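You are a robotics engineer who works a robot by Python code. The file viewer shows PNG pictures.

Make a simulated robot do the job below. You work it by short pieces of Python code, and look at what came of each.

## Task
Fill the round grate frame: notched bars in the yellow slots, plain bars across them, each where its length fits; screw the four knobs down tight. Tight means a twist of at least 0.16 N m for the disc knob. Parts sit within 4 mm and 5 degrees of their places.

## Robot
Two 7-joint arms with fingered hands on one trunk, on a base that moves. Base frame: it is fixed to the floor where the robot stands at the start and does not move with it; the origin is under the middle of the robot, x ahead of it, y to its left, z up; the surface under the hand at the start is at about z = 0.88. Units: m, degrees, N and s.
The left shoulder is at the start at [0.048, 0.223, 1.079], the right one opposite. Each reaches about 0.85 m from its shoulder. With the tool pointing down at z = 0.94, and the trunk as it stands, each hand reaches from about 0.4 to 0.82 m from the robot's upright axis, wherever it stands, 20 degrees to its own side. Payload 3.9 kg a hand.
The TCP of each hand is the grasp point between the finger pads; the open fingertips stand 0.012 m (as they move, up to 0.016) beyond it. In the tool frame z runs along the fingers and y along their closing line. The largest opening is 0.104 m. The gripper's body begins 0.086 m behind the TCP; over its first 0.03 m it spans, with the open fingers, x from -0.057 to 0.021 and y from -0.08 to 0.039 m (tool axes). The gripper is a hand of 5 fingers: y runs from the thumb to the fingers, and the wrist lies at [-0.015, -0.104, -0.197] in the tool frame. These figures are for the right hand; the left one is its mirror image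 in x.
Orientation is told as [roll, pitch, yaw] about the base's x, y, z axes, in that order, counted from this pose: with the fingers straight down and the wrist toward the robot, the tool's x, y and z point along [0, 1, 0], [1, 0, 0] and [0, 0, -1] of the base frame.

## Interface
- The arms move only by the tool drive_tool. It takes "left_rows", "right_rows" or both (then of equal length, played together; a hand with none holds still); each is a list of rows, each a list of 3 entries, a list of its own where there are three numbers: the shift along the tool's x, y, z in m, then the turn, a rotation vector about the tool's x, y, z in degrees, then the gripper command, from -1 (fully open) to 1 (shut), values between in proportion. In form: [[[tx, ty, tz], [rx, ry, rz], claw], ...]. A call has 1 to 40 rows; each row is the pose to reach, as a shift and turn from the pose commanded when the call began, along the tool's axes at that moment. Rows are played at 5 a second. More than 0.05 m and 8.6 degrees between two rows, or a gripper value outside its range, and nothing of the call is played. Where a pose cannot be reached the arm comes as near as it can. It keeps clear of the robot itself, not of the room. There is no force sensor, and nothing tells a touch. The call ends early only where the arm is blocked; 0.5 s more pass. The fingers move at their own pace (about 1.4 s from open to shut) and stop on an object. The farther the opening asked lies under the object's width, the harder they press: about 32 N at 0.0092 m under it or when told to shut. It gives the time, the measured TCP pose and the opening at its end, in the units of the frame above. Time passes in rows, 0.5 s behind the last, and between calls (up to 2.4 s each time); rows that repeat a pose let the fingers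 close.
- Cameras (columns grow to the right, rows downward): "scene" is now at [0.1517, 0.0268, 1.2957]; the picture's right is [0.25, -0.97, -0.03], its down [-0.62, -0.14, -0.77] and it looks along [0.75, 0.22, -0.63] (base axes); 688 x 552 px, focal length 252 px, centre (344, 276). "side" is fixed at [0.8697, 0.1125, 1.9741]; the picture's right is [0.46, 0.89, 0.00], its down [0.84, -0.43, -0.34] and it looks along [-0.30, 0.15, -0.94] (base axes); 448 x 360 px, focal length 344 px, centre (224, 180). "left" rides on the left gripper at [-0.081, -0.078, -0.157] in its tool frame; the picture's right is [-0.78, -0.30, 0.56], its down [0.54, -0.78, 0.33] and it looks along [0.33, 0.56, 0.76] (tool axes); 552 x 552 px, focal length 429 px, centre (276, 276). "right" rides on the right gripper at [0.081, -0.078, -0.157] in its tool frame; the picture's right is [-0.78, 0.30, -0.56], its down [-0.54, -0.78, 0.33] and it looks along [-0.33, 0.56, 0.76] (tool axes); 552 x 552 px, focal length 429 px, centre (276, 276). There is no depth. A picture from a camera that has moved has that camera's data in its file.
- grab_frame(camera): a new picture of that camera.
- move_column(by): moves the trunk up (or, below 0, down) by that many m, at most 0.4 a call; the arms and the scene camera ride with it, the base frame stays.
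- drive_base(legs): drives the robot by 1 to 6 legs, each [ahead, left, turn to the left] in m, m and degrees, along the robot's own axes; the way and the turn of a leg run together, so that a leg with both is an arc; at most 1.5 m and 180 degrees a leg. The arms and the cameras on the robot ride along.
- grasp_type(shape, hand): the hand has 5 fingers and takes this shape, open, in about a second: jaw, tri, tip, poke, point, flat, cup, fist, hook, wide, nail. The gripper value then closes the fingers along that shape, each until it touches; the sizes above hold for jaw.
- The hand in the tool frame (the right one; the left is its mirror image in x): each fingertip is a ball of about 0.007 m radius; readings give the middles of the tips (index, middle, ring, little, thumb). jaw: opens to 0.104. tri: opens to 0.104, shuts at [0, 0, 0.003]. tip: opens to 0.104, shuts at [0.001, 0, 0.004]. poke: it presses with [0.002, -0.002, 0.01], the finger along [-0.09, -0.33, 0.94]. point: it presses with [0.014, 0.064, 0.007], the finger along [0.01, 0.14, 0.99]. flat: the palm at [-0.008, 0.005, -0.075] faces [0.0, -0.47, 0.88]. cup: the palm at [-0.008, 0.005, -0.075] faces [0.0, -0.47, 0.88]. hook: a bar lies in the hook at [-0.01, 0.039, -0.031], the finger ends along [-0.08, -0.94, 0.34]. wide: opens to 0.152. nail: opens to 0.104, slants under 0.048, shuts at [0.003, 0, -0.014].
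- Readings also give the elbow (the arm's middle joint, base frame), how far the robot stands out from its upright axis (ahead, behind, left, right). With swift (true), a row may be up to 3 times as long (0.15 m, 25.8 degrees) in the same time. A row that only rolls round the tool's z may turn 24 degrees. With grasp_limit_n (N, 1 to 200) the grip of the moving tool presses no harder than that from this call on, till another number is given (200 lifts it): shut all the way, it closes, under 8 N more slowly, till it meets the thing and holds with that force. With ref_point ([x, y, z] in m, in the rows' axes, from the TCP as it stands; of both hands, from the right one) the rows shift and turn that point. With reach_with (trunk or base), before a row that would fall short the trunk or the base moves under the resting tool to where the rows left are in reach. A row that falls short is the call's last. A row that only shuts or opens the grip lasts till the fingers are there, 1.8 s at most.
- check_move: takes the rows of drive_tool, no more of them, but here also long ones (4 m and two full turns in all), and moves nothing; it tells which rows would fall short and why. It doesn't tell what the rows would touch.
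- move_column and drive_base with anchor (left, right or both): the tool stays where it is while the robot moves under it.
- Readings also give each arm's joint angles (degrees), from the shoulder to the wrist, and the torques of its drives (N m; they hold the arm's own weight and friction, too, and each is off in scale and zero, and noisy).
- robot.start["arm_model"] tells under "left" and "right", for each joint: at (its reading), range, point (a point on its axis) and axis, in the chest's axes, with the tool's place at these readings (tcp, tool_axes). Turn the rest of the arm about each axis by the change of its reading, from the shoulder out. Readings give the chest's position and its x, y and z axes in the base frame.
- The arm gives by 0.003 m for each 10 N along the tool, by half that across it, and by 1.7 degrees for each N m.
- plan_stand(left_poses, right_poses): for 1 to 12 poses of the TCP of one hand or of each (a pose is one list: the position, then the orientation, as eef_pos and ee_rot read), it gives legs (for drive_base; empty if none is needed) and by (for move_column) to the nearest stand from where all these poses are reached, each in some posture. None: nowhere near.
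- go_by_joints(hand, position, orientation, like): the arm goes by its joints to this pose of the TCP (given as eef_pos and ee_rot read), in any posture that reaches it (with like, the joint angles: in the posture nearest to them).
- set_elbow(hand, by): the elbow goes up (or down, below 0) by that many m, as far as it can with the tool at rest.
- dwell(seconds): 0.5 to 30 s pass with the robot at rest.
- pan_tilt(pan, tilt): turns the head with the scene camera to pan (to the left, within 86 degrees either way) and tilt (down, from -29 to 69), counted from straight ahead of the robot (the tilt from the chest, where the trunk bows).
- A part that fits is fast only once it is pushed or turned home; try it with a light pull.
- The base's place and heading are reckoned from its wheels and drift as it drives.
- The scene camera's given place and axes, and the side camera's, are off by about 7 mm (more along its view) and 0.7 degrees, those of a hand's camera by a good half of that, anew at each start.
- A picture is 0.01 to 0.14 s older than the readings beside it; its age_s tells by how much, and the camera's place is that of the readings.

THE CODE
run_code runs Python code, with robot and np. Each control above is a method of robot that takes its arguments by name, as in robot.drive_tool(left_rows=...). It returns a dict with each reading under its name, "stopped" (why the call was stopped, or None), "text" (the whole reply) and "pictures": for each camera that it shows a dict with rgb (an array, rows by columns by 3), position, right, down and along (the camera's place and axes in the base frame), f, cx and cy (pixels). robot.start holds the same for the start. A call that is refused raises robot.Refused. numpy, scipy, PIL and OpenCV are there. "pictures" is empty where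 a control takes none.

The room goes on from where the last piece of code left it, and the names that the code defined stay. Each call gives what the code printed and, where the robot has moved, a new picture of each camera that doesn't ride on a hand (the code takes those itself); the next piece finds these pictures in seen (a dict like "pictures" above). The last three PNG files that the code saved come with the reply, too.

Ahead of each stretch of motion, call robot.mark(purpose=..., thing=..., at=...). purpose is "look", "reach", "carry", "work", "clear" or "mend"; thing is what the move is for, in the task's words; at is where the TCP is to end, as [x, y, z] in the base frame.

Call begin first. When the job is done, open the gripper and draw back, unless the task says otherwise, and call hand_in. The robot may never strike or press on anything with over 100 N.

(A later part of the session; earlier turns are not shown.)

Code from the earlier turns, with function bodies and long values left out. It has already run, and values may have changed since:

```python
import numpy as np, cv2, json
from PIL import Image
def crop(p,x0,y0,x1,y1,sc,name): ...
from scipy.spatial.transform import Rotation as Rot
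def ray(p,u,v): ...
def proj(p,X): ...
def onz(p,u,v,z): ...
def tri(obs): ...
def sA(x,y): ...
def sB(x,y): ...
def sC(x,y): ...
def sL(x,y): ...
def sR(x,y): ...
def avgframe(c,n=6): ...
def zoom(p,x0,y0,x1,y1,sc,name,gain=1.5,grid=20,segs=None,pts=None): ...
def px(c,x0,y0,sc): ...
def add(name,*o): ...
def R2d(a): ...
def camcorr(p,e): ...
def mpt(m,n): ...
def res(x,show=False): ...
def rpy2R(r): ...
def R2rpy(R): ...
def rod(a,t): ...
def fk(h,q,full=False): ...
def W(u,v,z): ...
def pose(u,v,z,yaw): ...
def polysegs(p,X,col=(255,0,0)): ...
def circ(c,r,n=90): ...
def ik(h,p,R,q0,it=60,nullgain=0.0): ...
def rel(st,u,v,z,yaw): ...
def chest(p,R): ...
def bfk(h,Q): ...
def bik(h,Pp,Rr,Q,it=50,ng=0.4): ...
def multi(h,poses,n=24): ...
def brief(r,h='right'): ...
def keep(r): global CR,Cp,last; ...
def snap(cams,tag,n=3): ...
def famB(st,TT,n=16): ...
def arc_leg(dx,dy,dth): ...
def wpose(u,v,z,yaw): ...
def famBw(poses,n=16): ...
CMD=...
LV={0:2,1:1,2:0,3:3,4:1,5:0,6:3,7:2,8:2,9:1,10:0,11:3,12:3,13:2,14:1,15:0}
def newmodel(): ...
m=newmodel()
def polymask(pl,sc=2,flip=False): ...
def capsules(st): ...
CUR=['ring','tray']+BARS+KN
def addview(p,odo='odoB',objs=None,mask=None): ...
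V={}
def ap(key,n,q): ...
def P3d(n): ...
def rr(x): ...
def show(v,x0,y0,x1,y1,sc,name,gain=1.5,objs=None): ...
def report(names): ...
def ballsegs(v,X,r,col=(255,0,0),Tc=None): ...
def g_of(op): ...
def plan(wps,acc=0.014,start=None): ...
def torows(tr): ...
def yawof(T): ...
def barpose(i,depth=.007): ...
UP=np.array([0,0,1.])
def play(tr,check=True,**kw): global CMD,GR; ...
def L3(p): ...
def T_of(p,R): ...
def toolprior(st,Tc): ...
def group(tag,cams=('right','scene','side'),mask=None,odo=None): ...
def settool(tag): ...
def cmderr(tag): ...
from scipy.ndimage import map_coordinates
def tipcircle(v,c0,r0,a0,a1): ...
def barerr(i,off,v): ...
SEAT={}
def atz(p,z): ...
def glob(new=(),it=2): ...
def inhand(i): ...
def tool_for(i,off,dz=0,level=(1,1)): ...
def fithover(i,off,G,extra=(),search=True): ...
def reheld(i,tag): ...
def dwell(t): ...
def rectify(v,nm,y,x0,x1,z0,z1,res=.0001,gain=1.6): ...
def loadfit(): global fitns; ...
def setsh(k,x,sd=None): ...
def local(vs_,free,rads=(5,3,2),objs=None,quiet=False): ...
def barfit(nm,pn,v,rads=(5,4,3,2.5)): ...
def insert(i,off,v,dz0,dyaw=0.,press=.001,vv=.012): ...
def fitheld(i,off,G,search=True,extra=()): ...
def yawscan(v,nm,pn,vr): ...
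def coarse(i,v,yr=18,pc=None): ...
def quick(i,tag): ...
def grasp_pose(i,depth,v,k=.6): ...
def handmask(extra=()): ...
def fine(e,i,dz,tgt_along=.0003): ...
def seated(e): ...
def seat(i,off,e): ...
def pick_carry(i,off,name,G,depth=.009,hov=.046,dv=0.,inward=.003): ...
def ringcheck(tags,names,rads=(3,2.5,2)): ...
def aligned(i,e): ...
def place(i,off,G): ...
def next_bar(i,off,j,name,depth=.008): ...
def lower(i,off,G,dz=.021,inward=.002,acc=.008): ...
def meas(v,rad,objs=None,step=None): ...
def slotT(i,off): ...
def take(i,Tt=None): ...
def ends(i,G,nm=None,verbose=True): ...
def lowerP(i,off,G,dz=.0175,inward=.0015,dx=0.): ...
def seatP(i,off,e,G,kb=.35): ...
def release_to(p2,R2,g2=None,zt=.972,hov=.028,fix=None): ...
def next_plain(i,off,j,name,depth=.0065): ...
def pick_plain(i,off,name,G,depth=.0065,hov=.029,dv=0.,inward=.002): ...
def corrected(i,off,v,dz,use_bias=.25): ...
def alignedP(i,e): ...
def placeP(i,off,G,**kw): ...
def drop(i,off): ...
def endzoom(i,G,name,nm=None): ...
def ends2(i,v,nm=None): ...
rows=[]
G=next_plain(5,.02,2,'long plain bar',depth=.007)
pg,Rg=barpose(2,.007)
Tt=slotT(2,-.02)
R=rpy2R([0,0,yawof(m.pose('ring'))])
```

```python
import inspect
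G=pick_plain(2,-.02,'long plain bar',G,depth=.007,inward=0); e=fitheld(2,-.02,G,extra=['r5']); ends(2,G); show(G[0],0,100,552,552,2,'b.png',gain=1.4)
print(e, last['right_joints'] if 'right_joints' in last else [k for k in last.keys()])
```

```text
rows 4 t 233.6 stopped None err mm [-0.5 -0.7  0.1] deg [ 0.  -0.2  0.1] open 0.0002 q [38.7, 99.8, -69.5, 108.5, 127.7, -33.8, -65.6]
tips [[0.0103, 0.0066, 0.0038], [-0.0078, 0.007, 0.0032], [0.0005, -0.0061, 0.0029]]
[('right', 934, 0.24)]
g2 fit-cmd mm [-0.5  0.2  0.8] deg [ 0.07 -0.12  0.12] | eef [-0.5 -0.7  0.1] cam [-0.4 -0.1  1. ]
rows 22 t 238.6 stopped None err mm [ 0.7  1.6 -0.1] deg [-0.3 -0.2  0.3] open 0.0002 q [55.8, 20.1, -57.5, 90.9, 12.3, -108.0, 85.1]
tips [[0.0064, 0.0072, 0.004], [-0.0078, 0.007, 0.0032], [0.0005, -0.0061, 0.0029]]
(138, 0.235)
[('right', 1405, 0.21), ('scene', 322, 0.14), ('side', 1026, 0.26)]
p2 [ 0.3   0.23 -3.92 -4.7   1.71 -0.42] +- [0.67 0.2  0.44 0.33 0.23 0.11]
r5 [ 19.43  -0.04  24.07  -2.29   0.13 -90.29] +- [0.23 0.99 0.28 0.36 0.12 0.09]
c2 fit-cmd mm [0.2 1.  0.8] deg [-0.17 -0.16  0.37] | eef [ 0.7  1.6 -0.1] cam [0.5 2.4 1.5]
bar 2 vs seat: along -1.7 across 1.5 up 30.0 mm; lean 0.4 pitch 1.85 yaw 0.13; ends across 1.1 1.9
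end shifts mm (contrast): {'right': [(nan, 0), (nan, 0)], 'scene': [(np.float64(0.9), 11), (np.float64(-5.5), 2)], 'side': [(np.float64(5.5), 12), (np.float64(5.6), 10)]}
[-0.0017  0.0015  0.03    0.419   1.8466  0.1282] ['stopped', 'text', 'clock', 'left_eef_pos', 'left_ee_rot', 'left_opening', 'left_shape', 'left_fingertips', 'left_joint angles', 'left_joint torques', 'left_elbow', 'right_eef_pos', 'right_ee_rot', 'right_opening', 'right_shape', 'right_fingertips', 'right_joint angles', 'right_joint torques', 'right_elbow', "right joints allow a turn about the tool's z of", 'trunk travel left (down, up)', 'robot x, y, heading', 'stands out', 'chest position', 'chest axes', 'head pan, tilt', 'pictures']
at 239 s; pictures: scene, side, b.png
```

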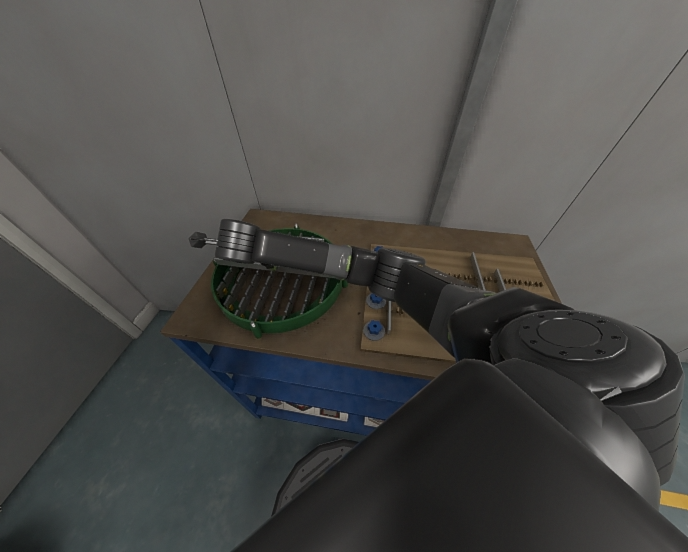

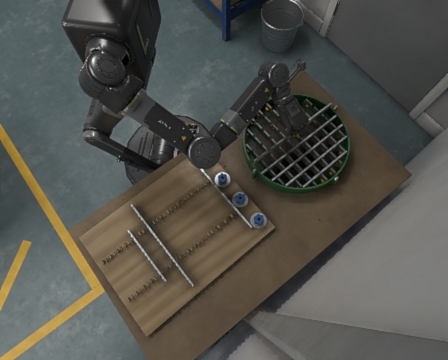

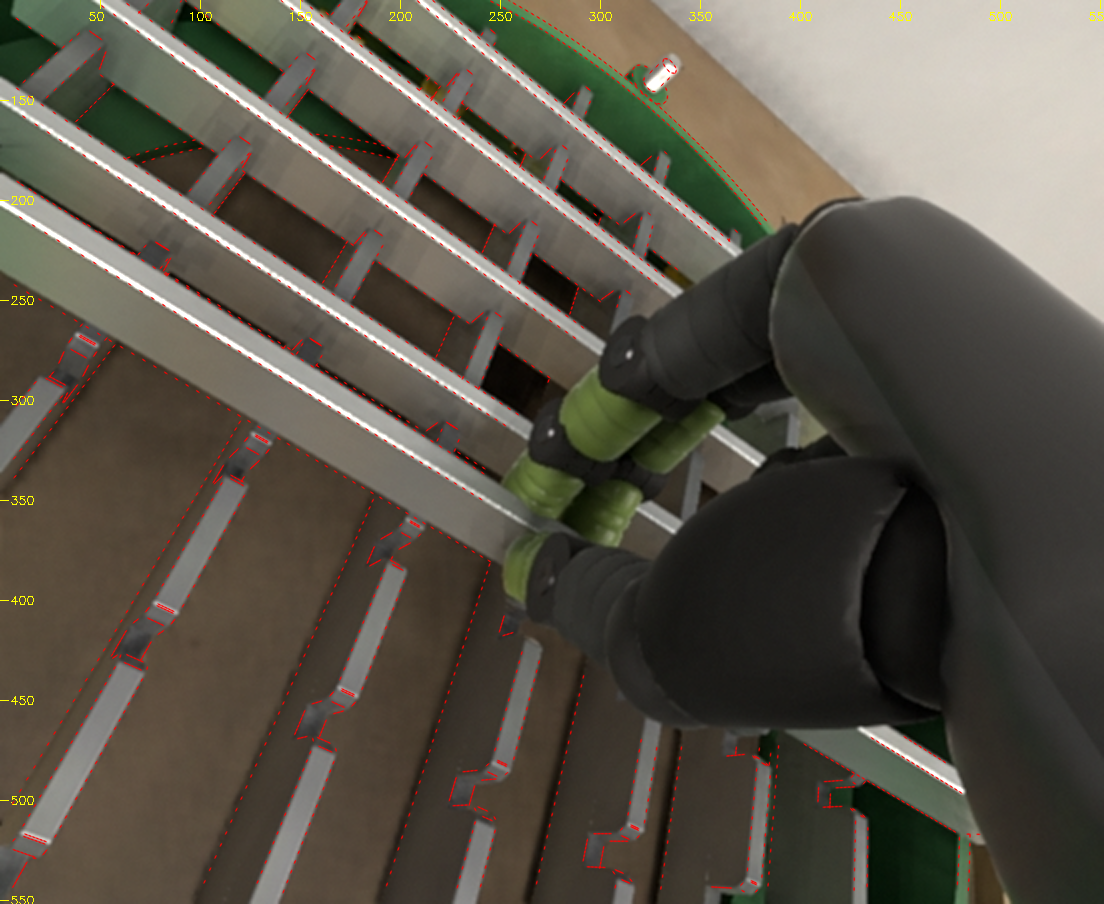

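```python
print([v['cam'] for v in G])
vs={v['cam']:v for v in G}
show(vs['side'],235,85,360,200,9,'a.png',gain=1.5,objs=['h2'])
show(vs['scene'],195,215,355,345,7,'b.png',gain=1.6,objs=['h2'])
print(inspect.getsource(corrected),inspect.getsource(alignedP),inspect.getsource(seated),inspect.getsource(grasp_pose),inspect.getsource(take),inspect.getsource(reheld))
```

```text
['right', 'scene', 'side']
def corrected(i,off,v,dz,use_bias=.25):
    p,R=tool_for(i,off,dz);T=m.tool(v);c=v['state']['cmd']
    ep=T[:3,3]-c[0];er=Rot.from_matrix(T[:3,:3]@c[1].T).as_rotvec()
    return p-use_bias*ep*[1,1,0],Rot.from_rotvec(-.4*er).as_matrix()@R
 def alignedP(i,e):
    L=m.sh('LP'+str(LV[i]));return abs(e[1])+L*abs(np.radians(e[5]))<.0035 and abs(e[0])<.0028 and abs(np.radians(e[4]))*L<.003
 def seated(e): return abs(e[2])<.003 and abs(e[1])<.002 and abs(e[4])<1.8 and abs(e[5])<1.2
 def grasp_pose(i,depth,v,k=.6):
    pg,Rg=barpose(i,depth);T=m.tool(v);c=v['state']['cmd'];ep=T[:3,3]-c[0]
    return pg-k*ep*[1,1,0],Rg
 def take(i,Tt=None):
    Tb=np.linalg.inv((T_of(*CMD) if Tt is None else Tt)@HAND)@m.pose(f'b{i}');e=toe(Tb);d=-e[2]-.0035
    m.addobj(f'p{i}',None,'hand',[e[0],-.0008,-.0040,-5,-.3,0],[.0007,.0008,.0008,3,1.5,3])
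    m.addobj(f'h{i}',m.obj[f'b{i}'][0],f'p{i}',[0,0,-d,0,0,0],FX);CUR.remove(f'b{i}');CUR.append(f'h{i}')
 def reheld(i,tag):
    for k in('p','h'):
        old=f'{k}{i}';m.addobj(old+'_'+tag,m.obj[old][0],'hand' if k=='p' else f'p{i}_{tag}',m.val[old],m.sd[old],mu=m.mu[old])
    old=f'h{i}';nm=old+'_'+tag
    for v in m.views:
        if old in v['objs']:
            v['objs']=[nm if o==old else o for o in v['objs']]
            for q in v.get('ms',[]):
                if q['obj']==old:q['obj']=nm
at 239 s; pictures: a.png, b.png
```

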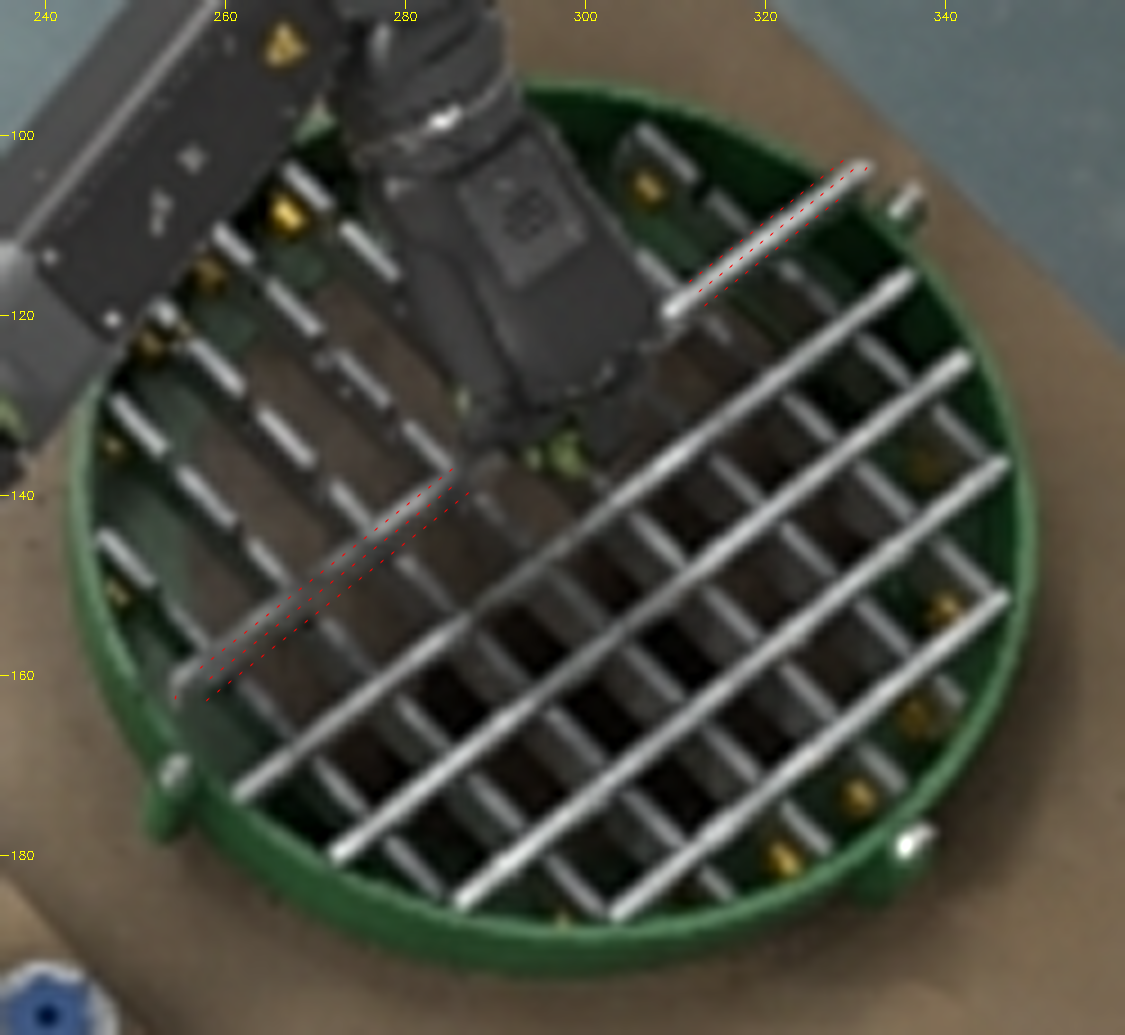

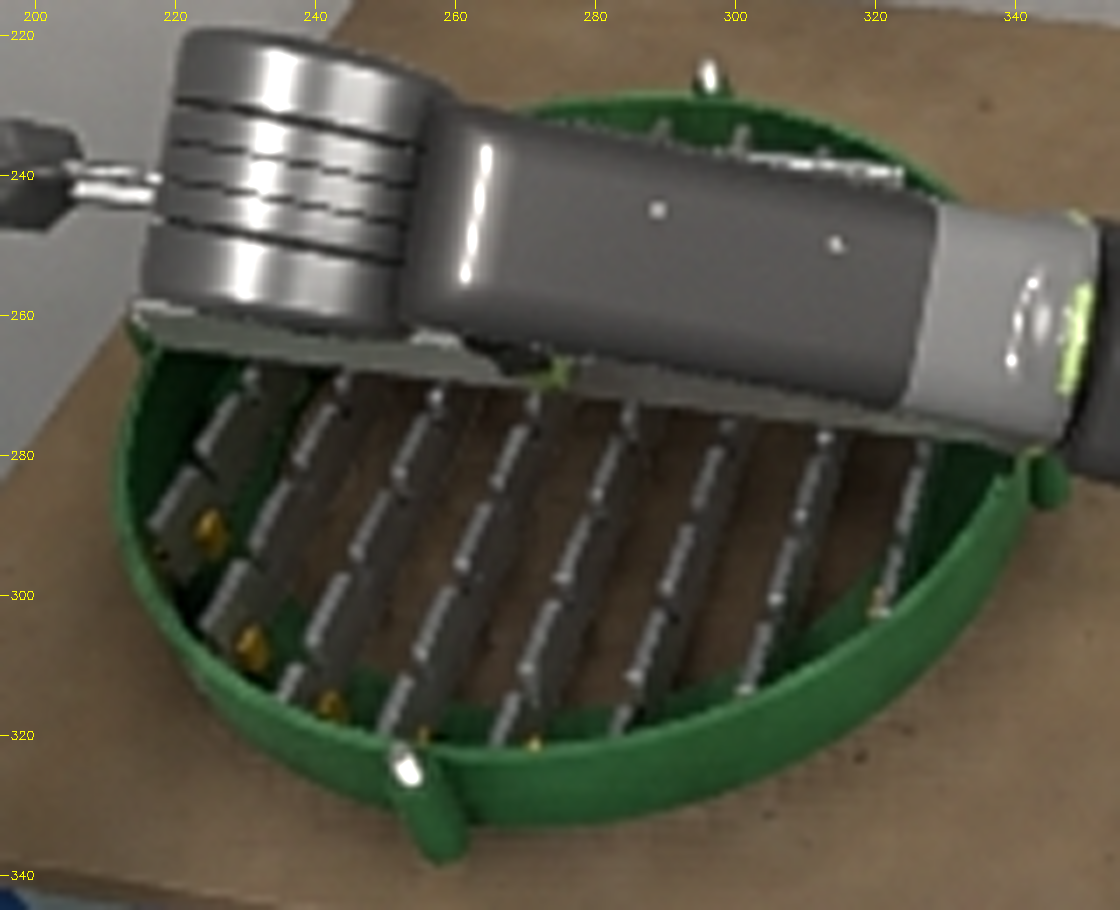

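```python
import cv2
from PIL import Image
def endplot(v,nm,i,pts,name,sc=14,rad=14):
    L=m.sh(f'LP{LV[i]}');Tl=np.linalg.inv(m.pose(nm,v))@m.cam(v);im=v['rgb'];tiles=[]
    for sg in(-1,1):
        P=np.array([[sg*L,y,z] for y,z in pts]);uv=m.prj(v,P,Tl);c=uv.mean(0).astype(int)
        x0,y0=c-rad;t=cv2.resize(np.clip(im[y0:y0+2*rad,x0:x0+2*rad].astype(float)*1.5,0,255).astype(np.uint8),None,fx=sc,fy=sc,interpolation=cv2.INTER_CUBIC)
        for q in uv:cv2.circle(t,tuple(((q-[x0,y0])*sc).astype(int).tolist()),3,(255,0,0),-1)
        tiles.append(t)
    return np.hstack(tiles)
h=m.sh('hP');th=m.sh('th')
pts=[(-th,h),(th,h),(-th,0),(th,0)]
A=np.vstack([endplot(vs['side'],'h2',2,pts,''),endplot(vs['side'],'r5',5,pts,''),endplot(vs['scene'],'h2',2,pts,'')])
Image.fromarray(A).save('a.png')
print(h,th,m.sh('LP'+str(LV[2])),LV)
ends(5,G,nm='r5');ends(14,G,nm='r14');ends(7,G,nm='r7')
```

```text
0.021340750978271247 0.0026337380138402025 0.1718640137313295 {0: 2, 1: 1, 2: 0, 3: 3, 4: 1, 5: 0, 6: 3, 7: 2, 8: 2, 9: 1, 10: 0, 11: 3, 12: 3, 13: 2, 14: 1, 15: 0}
end shifts mm (contrast): {'right': [(nan, 0), (nan, 0)], 'scene': [(np.float64(-1.8), 0), (np.float64(-5.8), 1)], 'side': [(np.float64(2.3), 33), (np.float64(3.7), 29)]}
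end shifts mm (contrast): {'right': [(nan, 0), (nan, 0)], 'scene': [(np.float64(6.4), 3), (np.float64(5.9), 33)], 'side': [(np.float64(1.6), 36), (np.float64(0.9), 45)]}
end shifts mm (contrast): {'right': [(np.float64(-5.8), 15), (nan, 0)], 'scene': [(np.float64(-0.0), 0), (np.float64(-0.9), 0)], 'side': [(np.float64(-0.3), 34), (np.float64(-0.1), 34)]}
at 239 s; pictures: a.png
```

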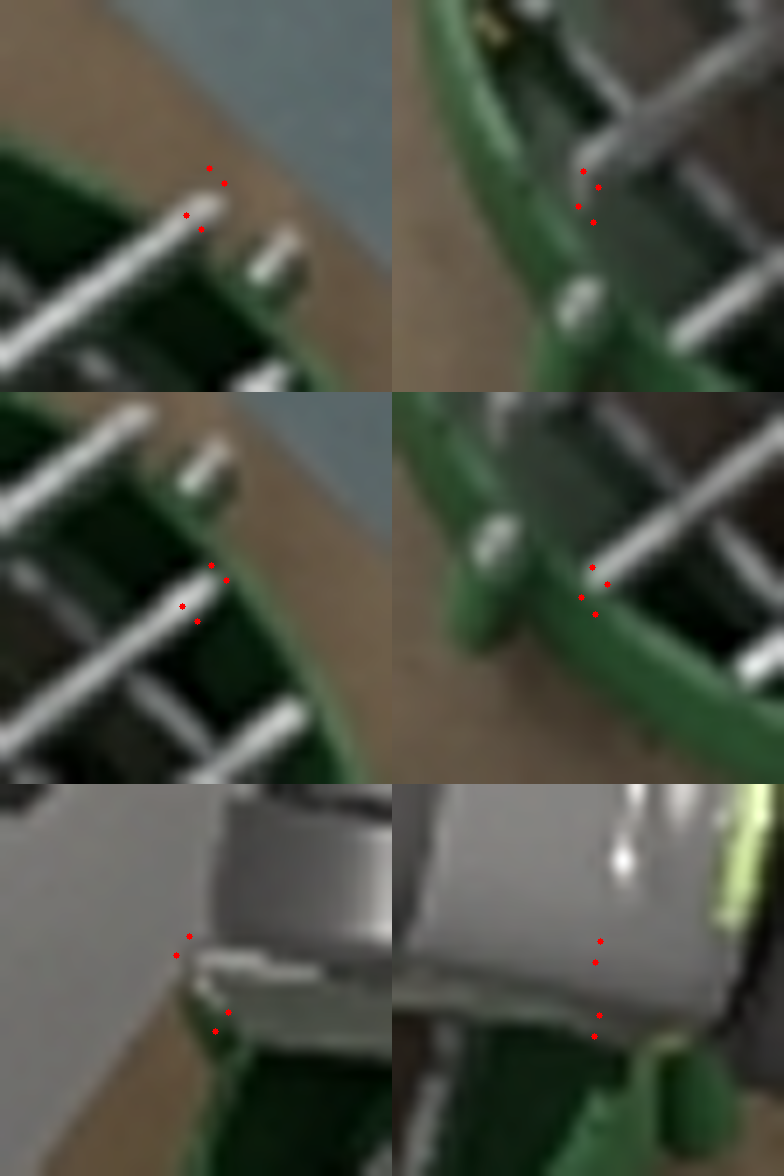

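```python
def strip(v,nm,i,y=None,z=None,rng=(-.03,.04),ax='z',sc=(3,6),gain=1.6,ext=.015):
    L=m.sh(f'LP{LV[i]}');Tl=np.linalg.inv(m.pose(nm,v))@m.cam(v)
    xs=np.arange(-L-ext,L+ext,.001/sc[0]);ws=np.arange(rng[1],rng[0],-.001/sc[1]);X,W=np.meshgrid(xs,ws)
    P=np.c_[X.ravel(),np.full(X.size,y),W.ravel()] if ax=='z' else np.c_[X.ravel(),W.ravel(),np.full(X.size,z)]
    uv=m.prj(v,P,Tl);o=np.stack([map_coordinates(v['rgb'][...,c].astype(float),[uv[:,1]-.5,uv[:,0]-.5],order=3).reshape(X.shape) for c in range(3)],-1)
    o=np.ascontiguousarray(np.clip(o*gain,0,255).astype(np.uint8))
    for w in((0,m.sh('hP')) if ax=='z' else(-m.sh('th'),m.sh('th'))):
        r=int((rng[1]-w)*1e3*sc[1]);o[r,::6]=(255,0,0);o[r,1::6]=(255,0,0)
    for x in(-L,L):
        c=int((x+L+ext)*1e3*sc[0]);o[::4,c]=(255,0,0)
    return o
A=np.vstack([strip(vs['side'],'h2',2,z=h,ax='y',rng=(-.015,.015)),strip(vs['side'],'r5',5,z=h,ax='y',rng=(-.015,.015)),strip(vs['scene'],'h2',2,y=-th,rng=(-.015,.035)),strip(vs['right'],'h2',2,y=-th,rng=(-.015,.035))])
Image.fromarray(A).save('a.png')
```

```text
at 239 s; pictures: a.png
```

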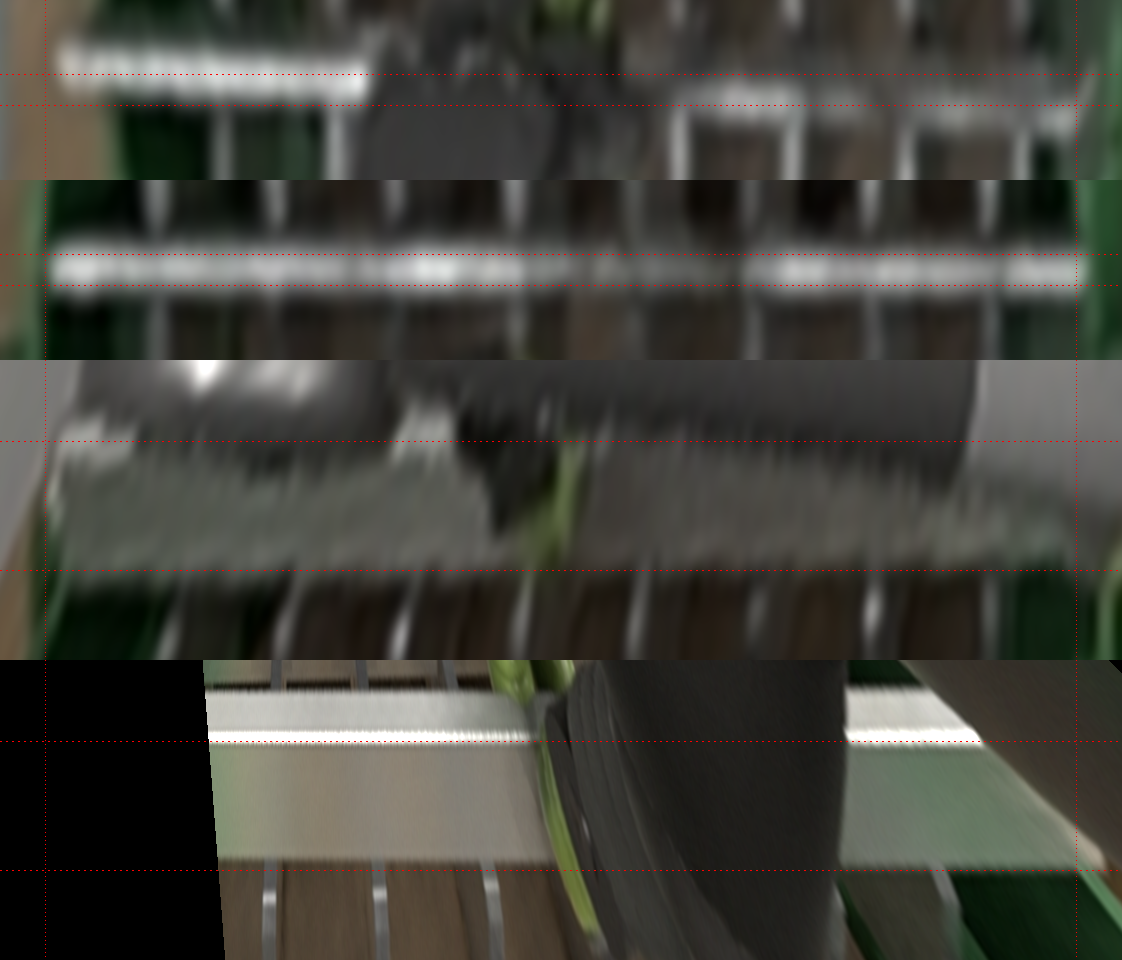

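```python
from scipy.optimize import least_squares
from scipy.ndimage import gaussian_filter1d
def prof(v,nm,xs,ws,y=None,z=None,avg=.006):
    Tl=np.linalg.inv(m.pose(nm,v))@m.cam(v);out=[]
    for x in xs:
        acc=0
        for dx in np.linspace(-avg,avg,7):
            P=np.c_[np.full(len(ws),x+dx),np.full(len(ws),y),ws] if z is None else np.c_[np.full(len(ws),x+dx),ws,np.full(len(ws),z)]
            uv=m.prj(v,P,Tl);acc=acc+np.stack([map_coordinates(v['rgb'][...,c].astype(float),[uv[:,1]-.5,uv[:,0]-.5],order=3) for c in range(3)],-1)/7
        out.append(acc)
    return np.array(out),Tl
def sidepts(v,nm,i):
    L=m.sh(f'LP{LV[i]}');h=m.sh('hP');xs=np.array([x for x in np.arange(-.16,.1601,.04) if abs(x)<L-.008]);xs=np.sort(np.r_[xs-.005,xs+.005]);xs=xs[np.abs(xs)<L-.006];ws=np.arange(-.010,.01001,.0002)
    pr,Tl=prof(v,nm,xs,ws,z=h,avg=.003);o=[]
    for x,p in zip(xs,pr):
        b=p[:,2];j=b.argmax()
        if j<12 or j>len(ws)-13:continue
        k=slice(max(0,j-18),j+19);lo=max(b[k][0],b[k][-1]);
        if b[j]-lo<12:continue
        w=np.maximum(b[k]-(lo+b[j])/2,0);y=ws[k]@w/w.sum();o.append((x,y,b[j]-lo))
    return np.array(o),Tl
for nm,i in(('h2',2),('r5',5),('r14',14)):
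    o,_=sidepts(vs['side'],nm,i);print(nm,np.round(o*[1e3,1e3,1],1).tolist())
# right cam profiles
ws=np.arange(-.008,.036,.0001);xs=np.array([-.11,-.09,-.07,-.05,-.03,.11,.12,.13])
pr,Tl=prof(vs['right'],'h2',xs,ws,y=-th,avg=.004)
for x,p in zip(xs,pr):
    g=np.linalg.norm(np.gradient(gaussian_filter1d(p,2,axis=0),axis=0),axis=1);pk=[j for j in range(1,len(g)-1) if g[j]>g[j-1] and g[j]>=g[j+1] and g[j]>1.2]
    print(x,[(round(ws[j]*1e3,1),round(g[j],1)) for j in pk])
xs=np.arange(-.16,.161,.04);ws=np.arange(-.008,.008,.0001);pr,Tl=prof(vs['scene'],'h2',xs,ws,y=-th,avg=.008)
print([(round(x,2),round(ws[np.gradient(p[:,2]).argmax()]*1e3,1)) for x,p in zip(xs,pr)])
```

```text
h2 [[-165.0, 4.2, 28.0], [-155.0, 3.5, 40.9], [-125.0, 2.8, 50.3], [-115.0, 2.6, 54.7], [-85.0, 1.9, 43.9], [-75.0, 1.4, 39.7], [45.0, -1.7, 22.9], [75.0, -2.2, 22.4], [85.0, -2.4, 12.9], [125.0, -3.1, 18.0], [165.0, -4.7, 29.5]]
r5 [[-165.0, 0.4, 53.1], [-155.0, 0.6, 54.8], [-125.0, 0.5, 49.2], [-115.0, 0.3, 39.0], [-85.0, 0.5, 43.0], [-75.0, 0.3, 35.9], [-45.0, 0.3, 57.7], [-35.0, 0.3, 53.6], [-5.0, 0.4, 28.6], [5.0, 0.6, 18.5], [35.0, 0.3, 17.4], [45.0, -0.1, 17.1], [75.0, -0.1, 43.9], [85.0, -0.1, 50.1], [115.0, -0.3, 47.3], [125.0, -0.4, 43.5], [155.0, -0.3, 45.0], [165.0, -0.5, 50.5]]
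r14 [[-125.0, -0.2, 49.2], [-115.0, -0.1, 48.9], [-85.0, -0.0, 54.3], [-75.0, 0.0, 46.5], [-45.0, -0.1, 50.8], [-35.0, -0.1, 57.6], [-5.0, 0.1, 26.2], [5.0, 0.3, 25.6], [35.0, -0.2, 32.6], [45.0, -0.2, 20.4], [75.0, -0.4, 53.2], [85.0, -0.4, 47.9], [115.0, -0.3, 61.0], [125.0, -0.3, 55.5]]
-0.11 [(np.float64(-1.3), np.float64(1.9)), (np.float64(2.0), np.float64(5.5)), (np.float64(21.5), np.float64(23.4)), (np.float64(22.8), np.float64(19.0)), (np.float64(30.0), np.float64(15.2)), (np.float64(31.2), np.float64(8.8))]
-0.09 [(np.float64(1.8), np.float64(5.5)), (np.float64(21.4), np.float64(23.5)), (np.float64(22.8), np.float64(18.9)), (np.float64(30.0), np.float64(12.5)), (np.float64(31.5), np.float64(5.2))]
-0.07 [(np.float64(1.8), np.float64(4.4)), (np.float64(21.4), np.float64(21.2)), (np.float64(22.9), np.float64(17.2)), (np.float64(29.9), np.float64(11.1)), (np.float64(31.7), np.float64(2.9))]
-0.05 [(np.float64(1.6), np.float64(4.5)), (np.float64(21.4), np.float64(18.0)), (np.float64(22.9), np.float64(13.6)), (np.float64(30.0), np.float64(12.7)), (np.float64(32.1), np.float64(5.8))]
-0.03 [(np.float64(1.5), np.float64(4.0)), (np.float64(21.4), np.float64(10.9)), (np.float64(22.9), np.float64(9.4)), (np.float64(29.9), np.float64(9.4)), (np.float64(32.4), np.float64(5.1))]
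0.11 [(np.float64(0.8), np.float64(3.3)), (np.float64(21.1), np.float64(13.0)), (np.float64(23.1), np.float64(8.3)), (np.float64(30.3), np.float64(9.8)), (np.float64(34.7), np.float64(1.3)), (np.float64(35.2), np.float64(1.3))]
0.12 [(np.float64(0.6), np.float64(3.3)), (np.float64(21.3), np.float64(12.2)), (np.float64(23.3), np.float64(7.2)), (np.float64(30.0), np.float64(9.7))]
0.13 [(np.float64(0.4), np.float64(3.1)), (np.float64(21.2), np.float64(13.8)), (np.float64(23.2), np.float64(7.9)), (np.float64(26.9), np.float64(4.0)), (np.float64(27.6), np.float64(4.0))]
[(np.float64(-0.16), np.float64(-2.6)), (np.float64(-0.12), np.float64(-1.1)), (np.float64(-0.08), np.float64(-1.2)), (np.float64(-0.04), np.float64(-0.9)), (np.float64(0.0), np.float64(2.5)), (np.float64(0.04), np.float64(0.1)), (np.float64(0.08), np.float64(0.6)), (np.float64(0.12), np.float64(0.9)), (np.float64(0.16), np.float64(1.4))]
at 239 s; pictures: none, as the robot has not moved
```

```python
def sidefit(i,off,G,rounds=2,verbose=True):
    vs={v['cam']:v for v in G};nm=f'h{i}';pn=f'p{i}';h=m.sh('hP');th=m.sh('th');L=m.sh(f'LP{LV[i]}')
    for it in range(rounds):
        obs=[]
        v=vs['side'];o,Tl=sidepts(v,nm,i)
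        if len(o):
            o=o[o[:,2]>15];uv=m.prj(v,np.c_[o[:,0],o[:,1],np.full(len(o),h)],Tl);obs.append((v,uv,0,h,.12))
        v=vs['right'];Tl=np.linalg.inv(m.pose(nm,v))@m.cam(v);xs=[]
        for x in np.arange(-L+.008,L-.006,.01):
            uv=m.prj(v,np.array([[x+dx,-th,z] for z in(-.003,.01,.022,.032) for dx in(-.004,.004)]),Tl).astype(int)
            if uv.min()>2 and uv.max()<549 and not v['mask'][uv[:,1],uv[:,0]].any():xs.append(x)
        xs=np.array(xs)
        ws=np.arange(-.0035,.00351,.0001);pr,_=prof(v,nm,xs,ws,y=-th,avg=.004)
        g=np.linalg.norm(np.gradient(gaussian_filter1d(pr,2,axis=1),axis=1),axis=2);j=g.argmax(1);ok=(j>2)&(j<len(ws)-3)&(g.max(1)>1.5)
        obs.append((v,m.prj(v,np.c_[xs,np.full(len(xs),-th),ws[j]][ok],Tl),-th,0,.6))
        ws=h+np.arange(-.002,.0015,.0001);pr,_=prof(v,nm,xs,ws,y=-th,avg=.004)
        g=np.gradient(gaussian_filter1d(pr.mean(2),2,axis=1),axis=1);j=g.argmax(1);ok=(j>2)&(j<len(ws)-3)&(g.max(1)>1.)
        obs.append((v,m.prj(v,np.c_[xs,np.full(len(xs),-th),ws[j]][ok],Tl),-th,h,.6))
        ws=th+np.arange(-.0012,.0015,.00005);pr,_=prof(v,nm,xs,ws,z=h,avg=.004)
        g=-np.gradient(gaussian_filter1d(pr.mean(2),2,axis=1),axis=1);j=g.argmax(1);ok=(j>2)&(j<len(ws)-3)&(g.max(1)>1.)
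        obs.append((v,m.prj(v,np.c_[xs,ws[j],np.full(len(xs),h)][ok],Tl),th,h,.6))
        v=vs['scene'];Tl=np.linalg.inv(m.pose(nm,v))@m.cam(v);xs=np.array([x for x in np.arange(-.16,.161,.04) if .02<abs(x)<L-.015]);ws=np.arange(-.005,.005,.0001);pr,_=prof(v,nm,xs,ws,y=-th,avg=.008)
        g=np.gradient(pr[...,2],axis=1);j=g.argmax(1);ok=(j>2)&(j<len(ws)-3)
        obs.append((v,m.prj(v,np.c_[xs,np.full(len(xs),-th),ws[j]][ok],Tl),-th,0,.4))
        def res(e,parts=False):
            m.val[pn][:]=e;r=[]
            for v,uv,y,z,s in obs:
                Tl=np.linalg.inv(m.pose(nm,v))@m.cam(v);ab=m.prj(v,np.array([[-.03,y,z],[.03,y,z]]),Tl);t=ab[1]-ab[0];t/=np.linalg.norm(t)
                r.append(((uv-ab[0])@[-t[1],t[0]])/s)
            if parts:return [(len(a),round(float(np.sqrt(np.mean(a**2))),2) if len(a) else 0) for a in r]
            return np.concatenate(r+[(e-m.mu[pn])/m.sd[pn]])
        s=least_squares(res,m.val[pn].copy(),x_scale=[.001]*3+[1]*3,loss='soft_l1',f_scale=1.5);pt=res(s.x,True)
    if verbose:print('sidefit',np.round(s.x*[1e3,1e3,1e3,1,1,1],2),pt)
    return barerr(i,off,G[0])
e=sidefit(2,-.02,G,rounds=3);ends(2,G)
A=np.vstack([strip(vs['side'],'h2',2,z=h,ax='y',rng=(-.015,.015)),strip(vs['scene'],'h2',2,y=-th,rng=(-.015,.035)),strip(vs['right'],'h2',2,y=-th,rng=(-.015,.035))])
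Image.fromarray(A).save('a.png')
```

```text
sidefit [ 0.59  0.25 -3.59 -2.83 -0.02 -1.27] [(10, 0.57), (9, 0.15), (9, 0.22), (9, 0.28), (6, 0.72)]
bar 2 vs seat: along -1.0 across 2.0 up 30.3 mm; lean 2.3 pitch 0.20 yaw -0.88; ends across 4.6 -0.7
end shifts mm (contrast): {'right': [(nan, 0), (nan, 0)], 'scene': [(np.float64(-2.4), 13), (np.float64(-5.6), 1)], 'side': [(np.float64(1.2), 26), (np.float64(2.4), 19)]}
at 239 s; pictures: a.png
```

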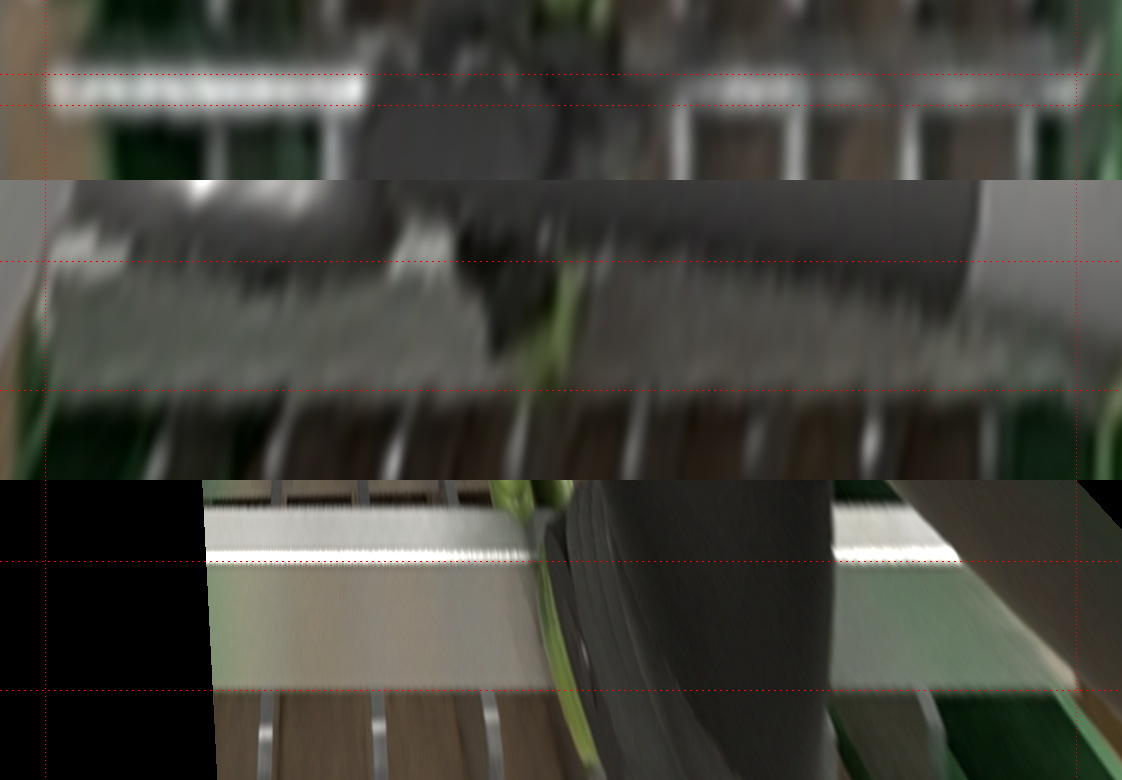

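```python
_fitheld0=fitheld
def fitheld(i,off,G,search=True,extra=()):
    if search:
        e=_fitheld0(i,off,G,search,extra)
        return sidefit(i,off,G,rounds=3)
    return _fitheld0(i,off,G,search,extra)
G,e=lowerP(2,-.02,G,dx=-.001,inward=0)
vs={v['cam']:v for v in G}
def strips(i,G,name='a.png'):
    vs={v['cam']:v for v in G};nm=f'h{i}';h=m.sh('hP');th=m.sh('th')
    Image.fromarray(np.vstack([strip(vs['side'],nm,i,z=h,ax='y',rng=(-.015,.015)),strip(vs['scene'],nm,i,y=-th,rng=(-.015,.035)),strip(vs['right'],nm,i,y=-th,rng=(-.015,.035))])).save(name)
strips(2,G);show(G[0],0,100,552,552,2,'b.png',gain=1.4);print(alignedP(2,e))
```

```text
rows 5 t 240.6 stopped None err mm [0.3 1.  0.2] deg [-0.2  0.1 -0.1] open 0.0002 q [54.8, 20.2, -56.5, 89.7, 13.8, -106.4, 84.2]
(119, 0.077)
[('right', 1436, 0.21), ('scene', 325, 0.13), ('side', 1035, 0.25)]
p2 [ 0.62 -0.08 -3.31 -3.67  0.98  0.61] +- [0.69 0.2  0.44 0.36 0.29 0.13]
d2 fit-cmd mm [ 0.4 -0.1  0.6] deg [-0.17  0.06 -0.06] | eef [0.3 1.  0.2] cam [ 0.3 -0.1  1.6]
bar 2 vs seat: along -0.8 across -0.4 up 18.4 mm; lean -1.0 pitch 0.83 yaw 1.72; ends across -5.5 4.8
sidefit [ 0.57  0.18 -3.85 -2.79  0.9   0.49] [(11, 0.56), (8, 0.17), (8, 0.33), (8, 0.34), (6, 0.58)]
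bar 2 vs seat: along -0.8 across 0.1 up 17.8 mm; lean -0.1 pitch 0.75 yaw 1.60; ends across -4.7 4.9
end shifts mm (contrast): {'right': [(nan, 0), (nan, 0)], 'scene': [(np.float64(1.7), 9), (np.float64(-2.7), 1)], 'side': [(np.float64(0.0), 33), (np.float64(1.1), 17)]}
tips [[0.0091, 0.0067, 0.0043], [-0.0078, 0.007, 0.0032], [0.0005, -0.0061, 0.0029]]
False
at 241 s; pictures: scene, side, a.png, b.png
```

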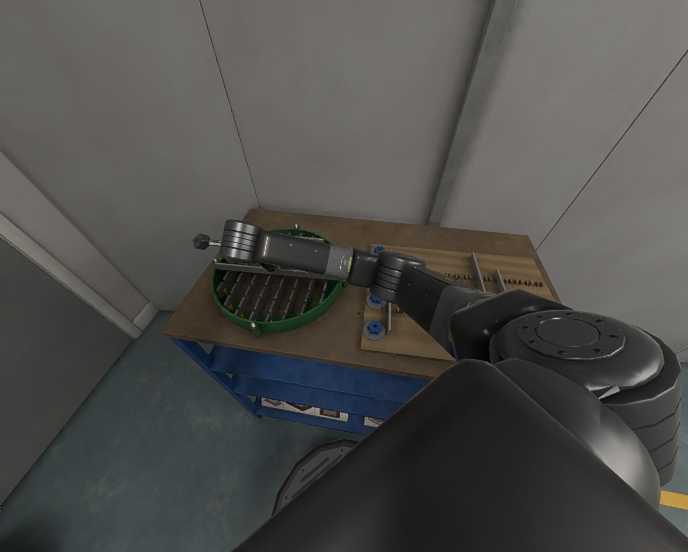

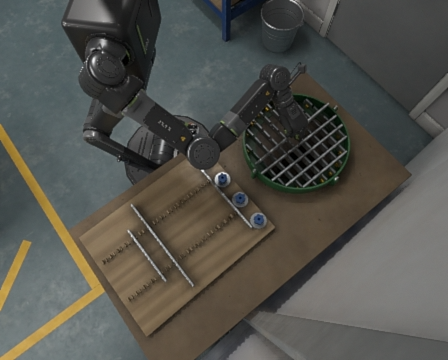

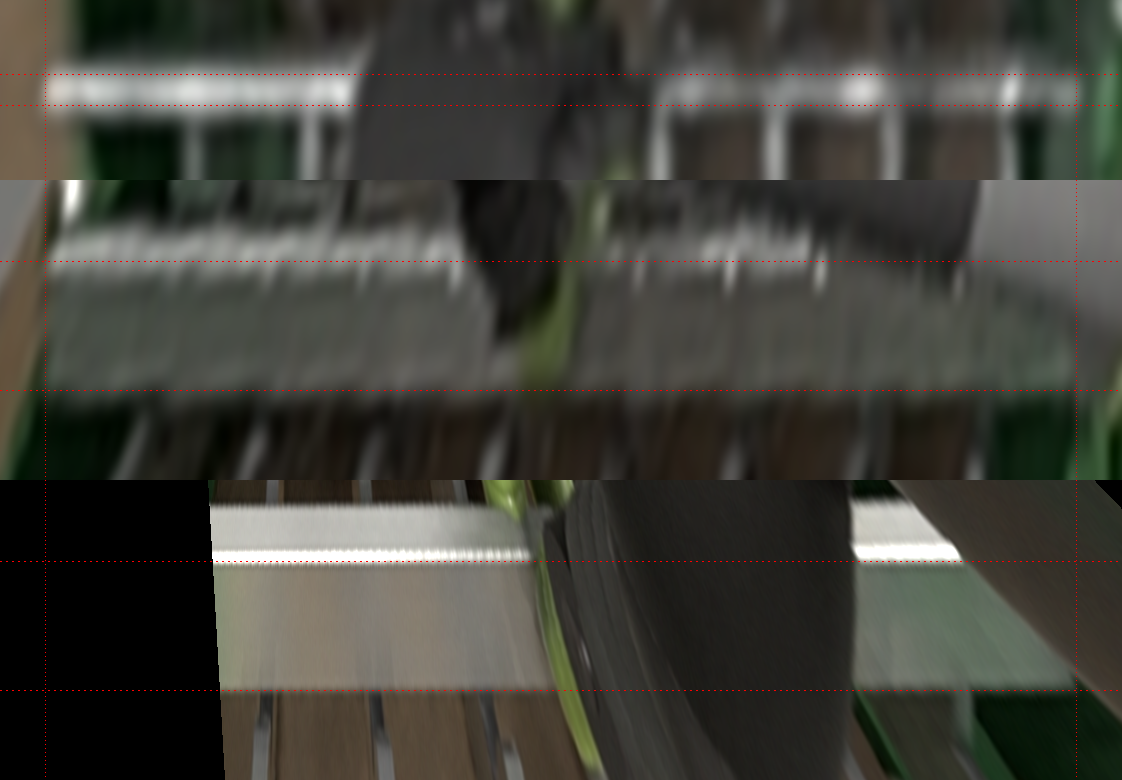

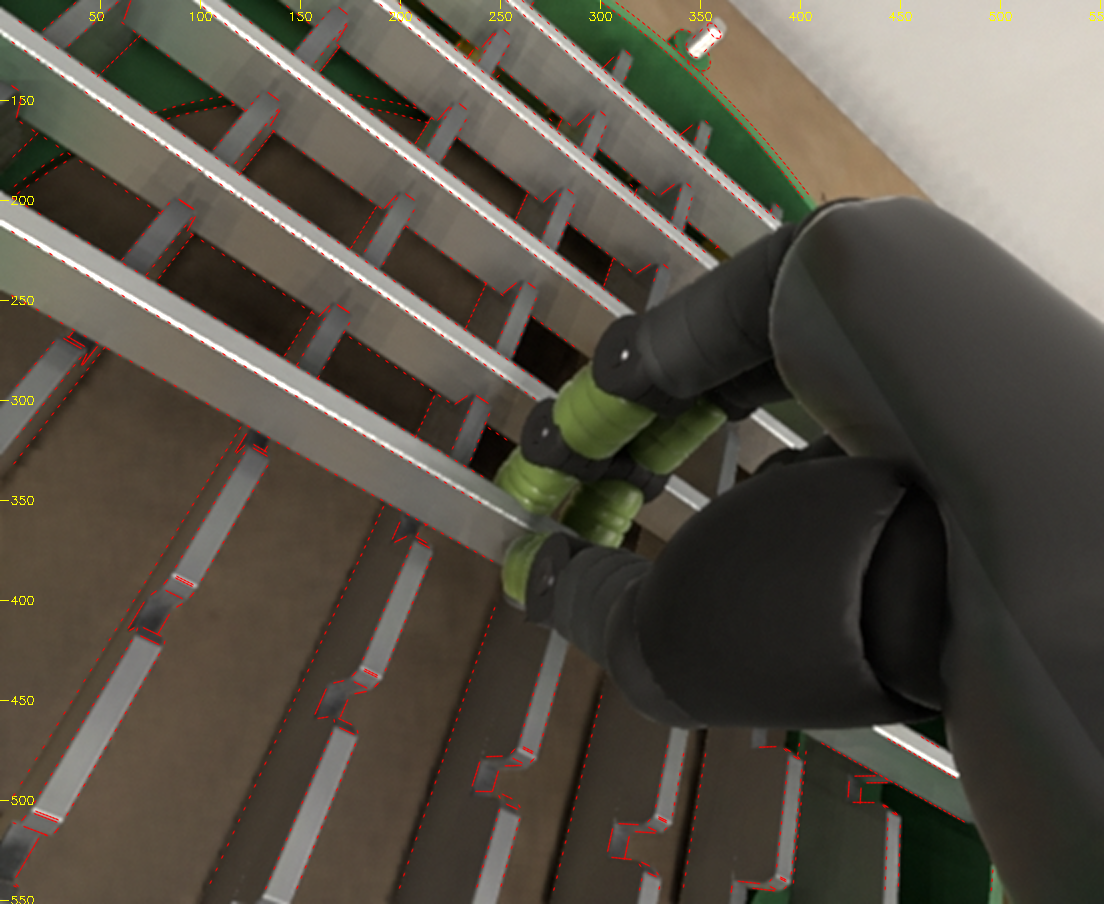

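```python
def trimP(i,off,e,G,dz=.0135,kb=.35,ky=.9):
    v=G[0];T=m.tool(v);Rs=slotT(i,off)[:3,:3];ep=Rs.T@(T[:3,3]-CMD[0]);er=Rot.from_matrix(T[:3,:3]@CMD[1].T).as_rotvec(degrees=True)
    ec=e[:3]-(1-kb)*ep;p=CMD[0]-Rs@ec*[1,1,0]-UP*(e[2]-ep[2]);R=R2d(-(e[5]-(1-kb)*er[2])*ky)@CMD[1]
    R=Rot.from_rotvec(-Rs[:,1]*e[4]*.6,degrees=True).as_matrix()@R
    r=play(plan([dict(p=p+UP*dz,R=R,v=.003)],acc=.004))
    reheld(i,'t');G=group(f't{i}');e=fitheld(i,off,G);ends(i,G);print('tips',[r['right_fingertips'][j] for j in(0,1,4)]);return G,e
G,e=trimP(2,-.02,e,G,ky=.8);strips(2,G);show(G[0],0,100,552,552,2,'b.png',gain=1.4);print(alignedP(2,e))
```

```text
rows 3 t 241.6 stopped None err mm [ 0.  -1.3  0.5] deg [-0.3  0.   0.1] open 0.0002 q [54.5, 19.8, -56.7, 89.1, 13.3, -107.0, 84.8]
(125, 0.121)
[('right', 1470, 0.2), ('scene', 319, 0.14), ('side', 1047, 0.25)]
p2 [ 0.63 -0.1  -3.3  -3.67  0.49  0.26] +- [0.69 0.19 0.43 0.32 0.27 0.12]
t2 fit-cmd mm [-0.  -1.3  0.2] deg [-0.31  0.01  0.27] | eef [ 0.  -1.3  0.5] cam [-0.3 -0.4  0.2]
bar 2 vs seat: along 1.6 across -0.9 up 14.2 mm; lean -1.0 pitch -0.24 yaw 0.37; ends across -2.0 0.2
sidefit [ 0.58  0.17 -3.85 -2.83  0.36  0.13] [(12, 0.43), (8, 0.17), (8, 0.29), (8, 0.32), (6, 0.56)]
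bar 2 vs seat: along 1.5 across -0.4 up 13.7 mm; lean -0.1 pitch -0.36 yaw 0.23; ends across -1.1 0.3
end shifts mm (contrast): {'right': [(nan, 0), (nan, 0)], 'scene': [(np.float64(0.3), 15), (np.float64(6.1), 0)], 'side': [(np.float64(0.1), 23), (np.float64(1.1), 23)]}
tips [[0.0091, 0.0067, 0.0043], [-0.0078, 0.007, 0.0032], [0.0005, -0.0061, 0.0029]]
True
at 242 s; pictures: scene, side, a.png, b.png
```

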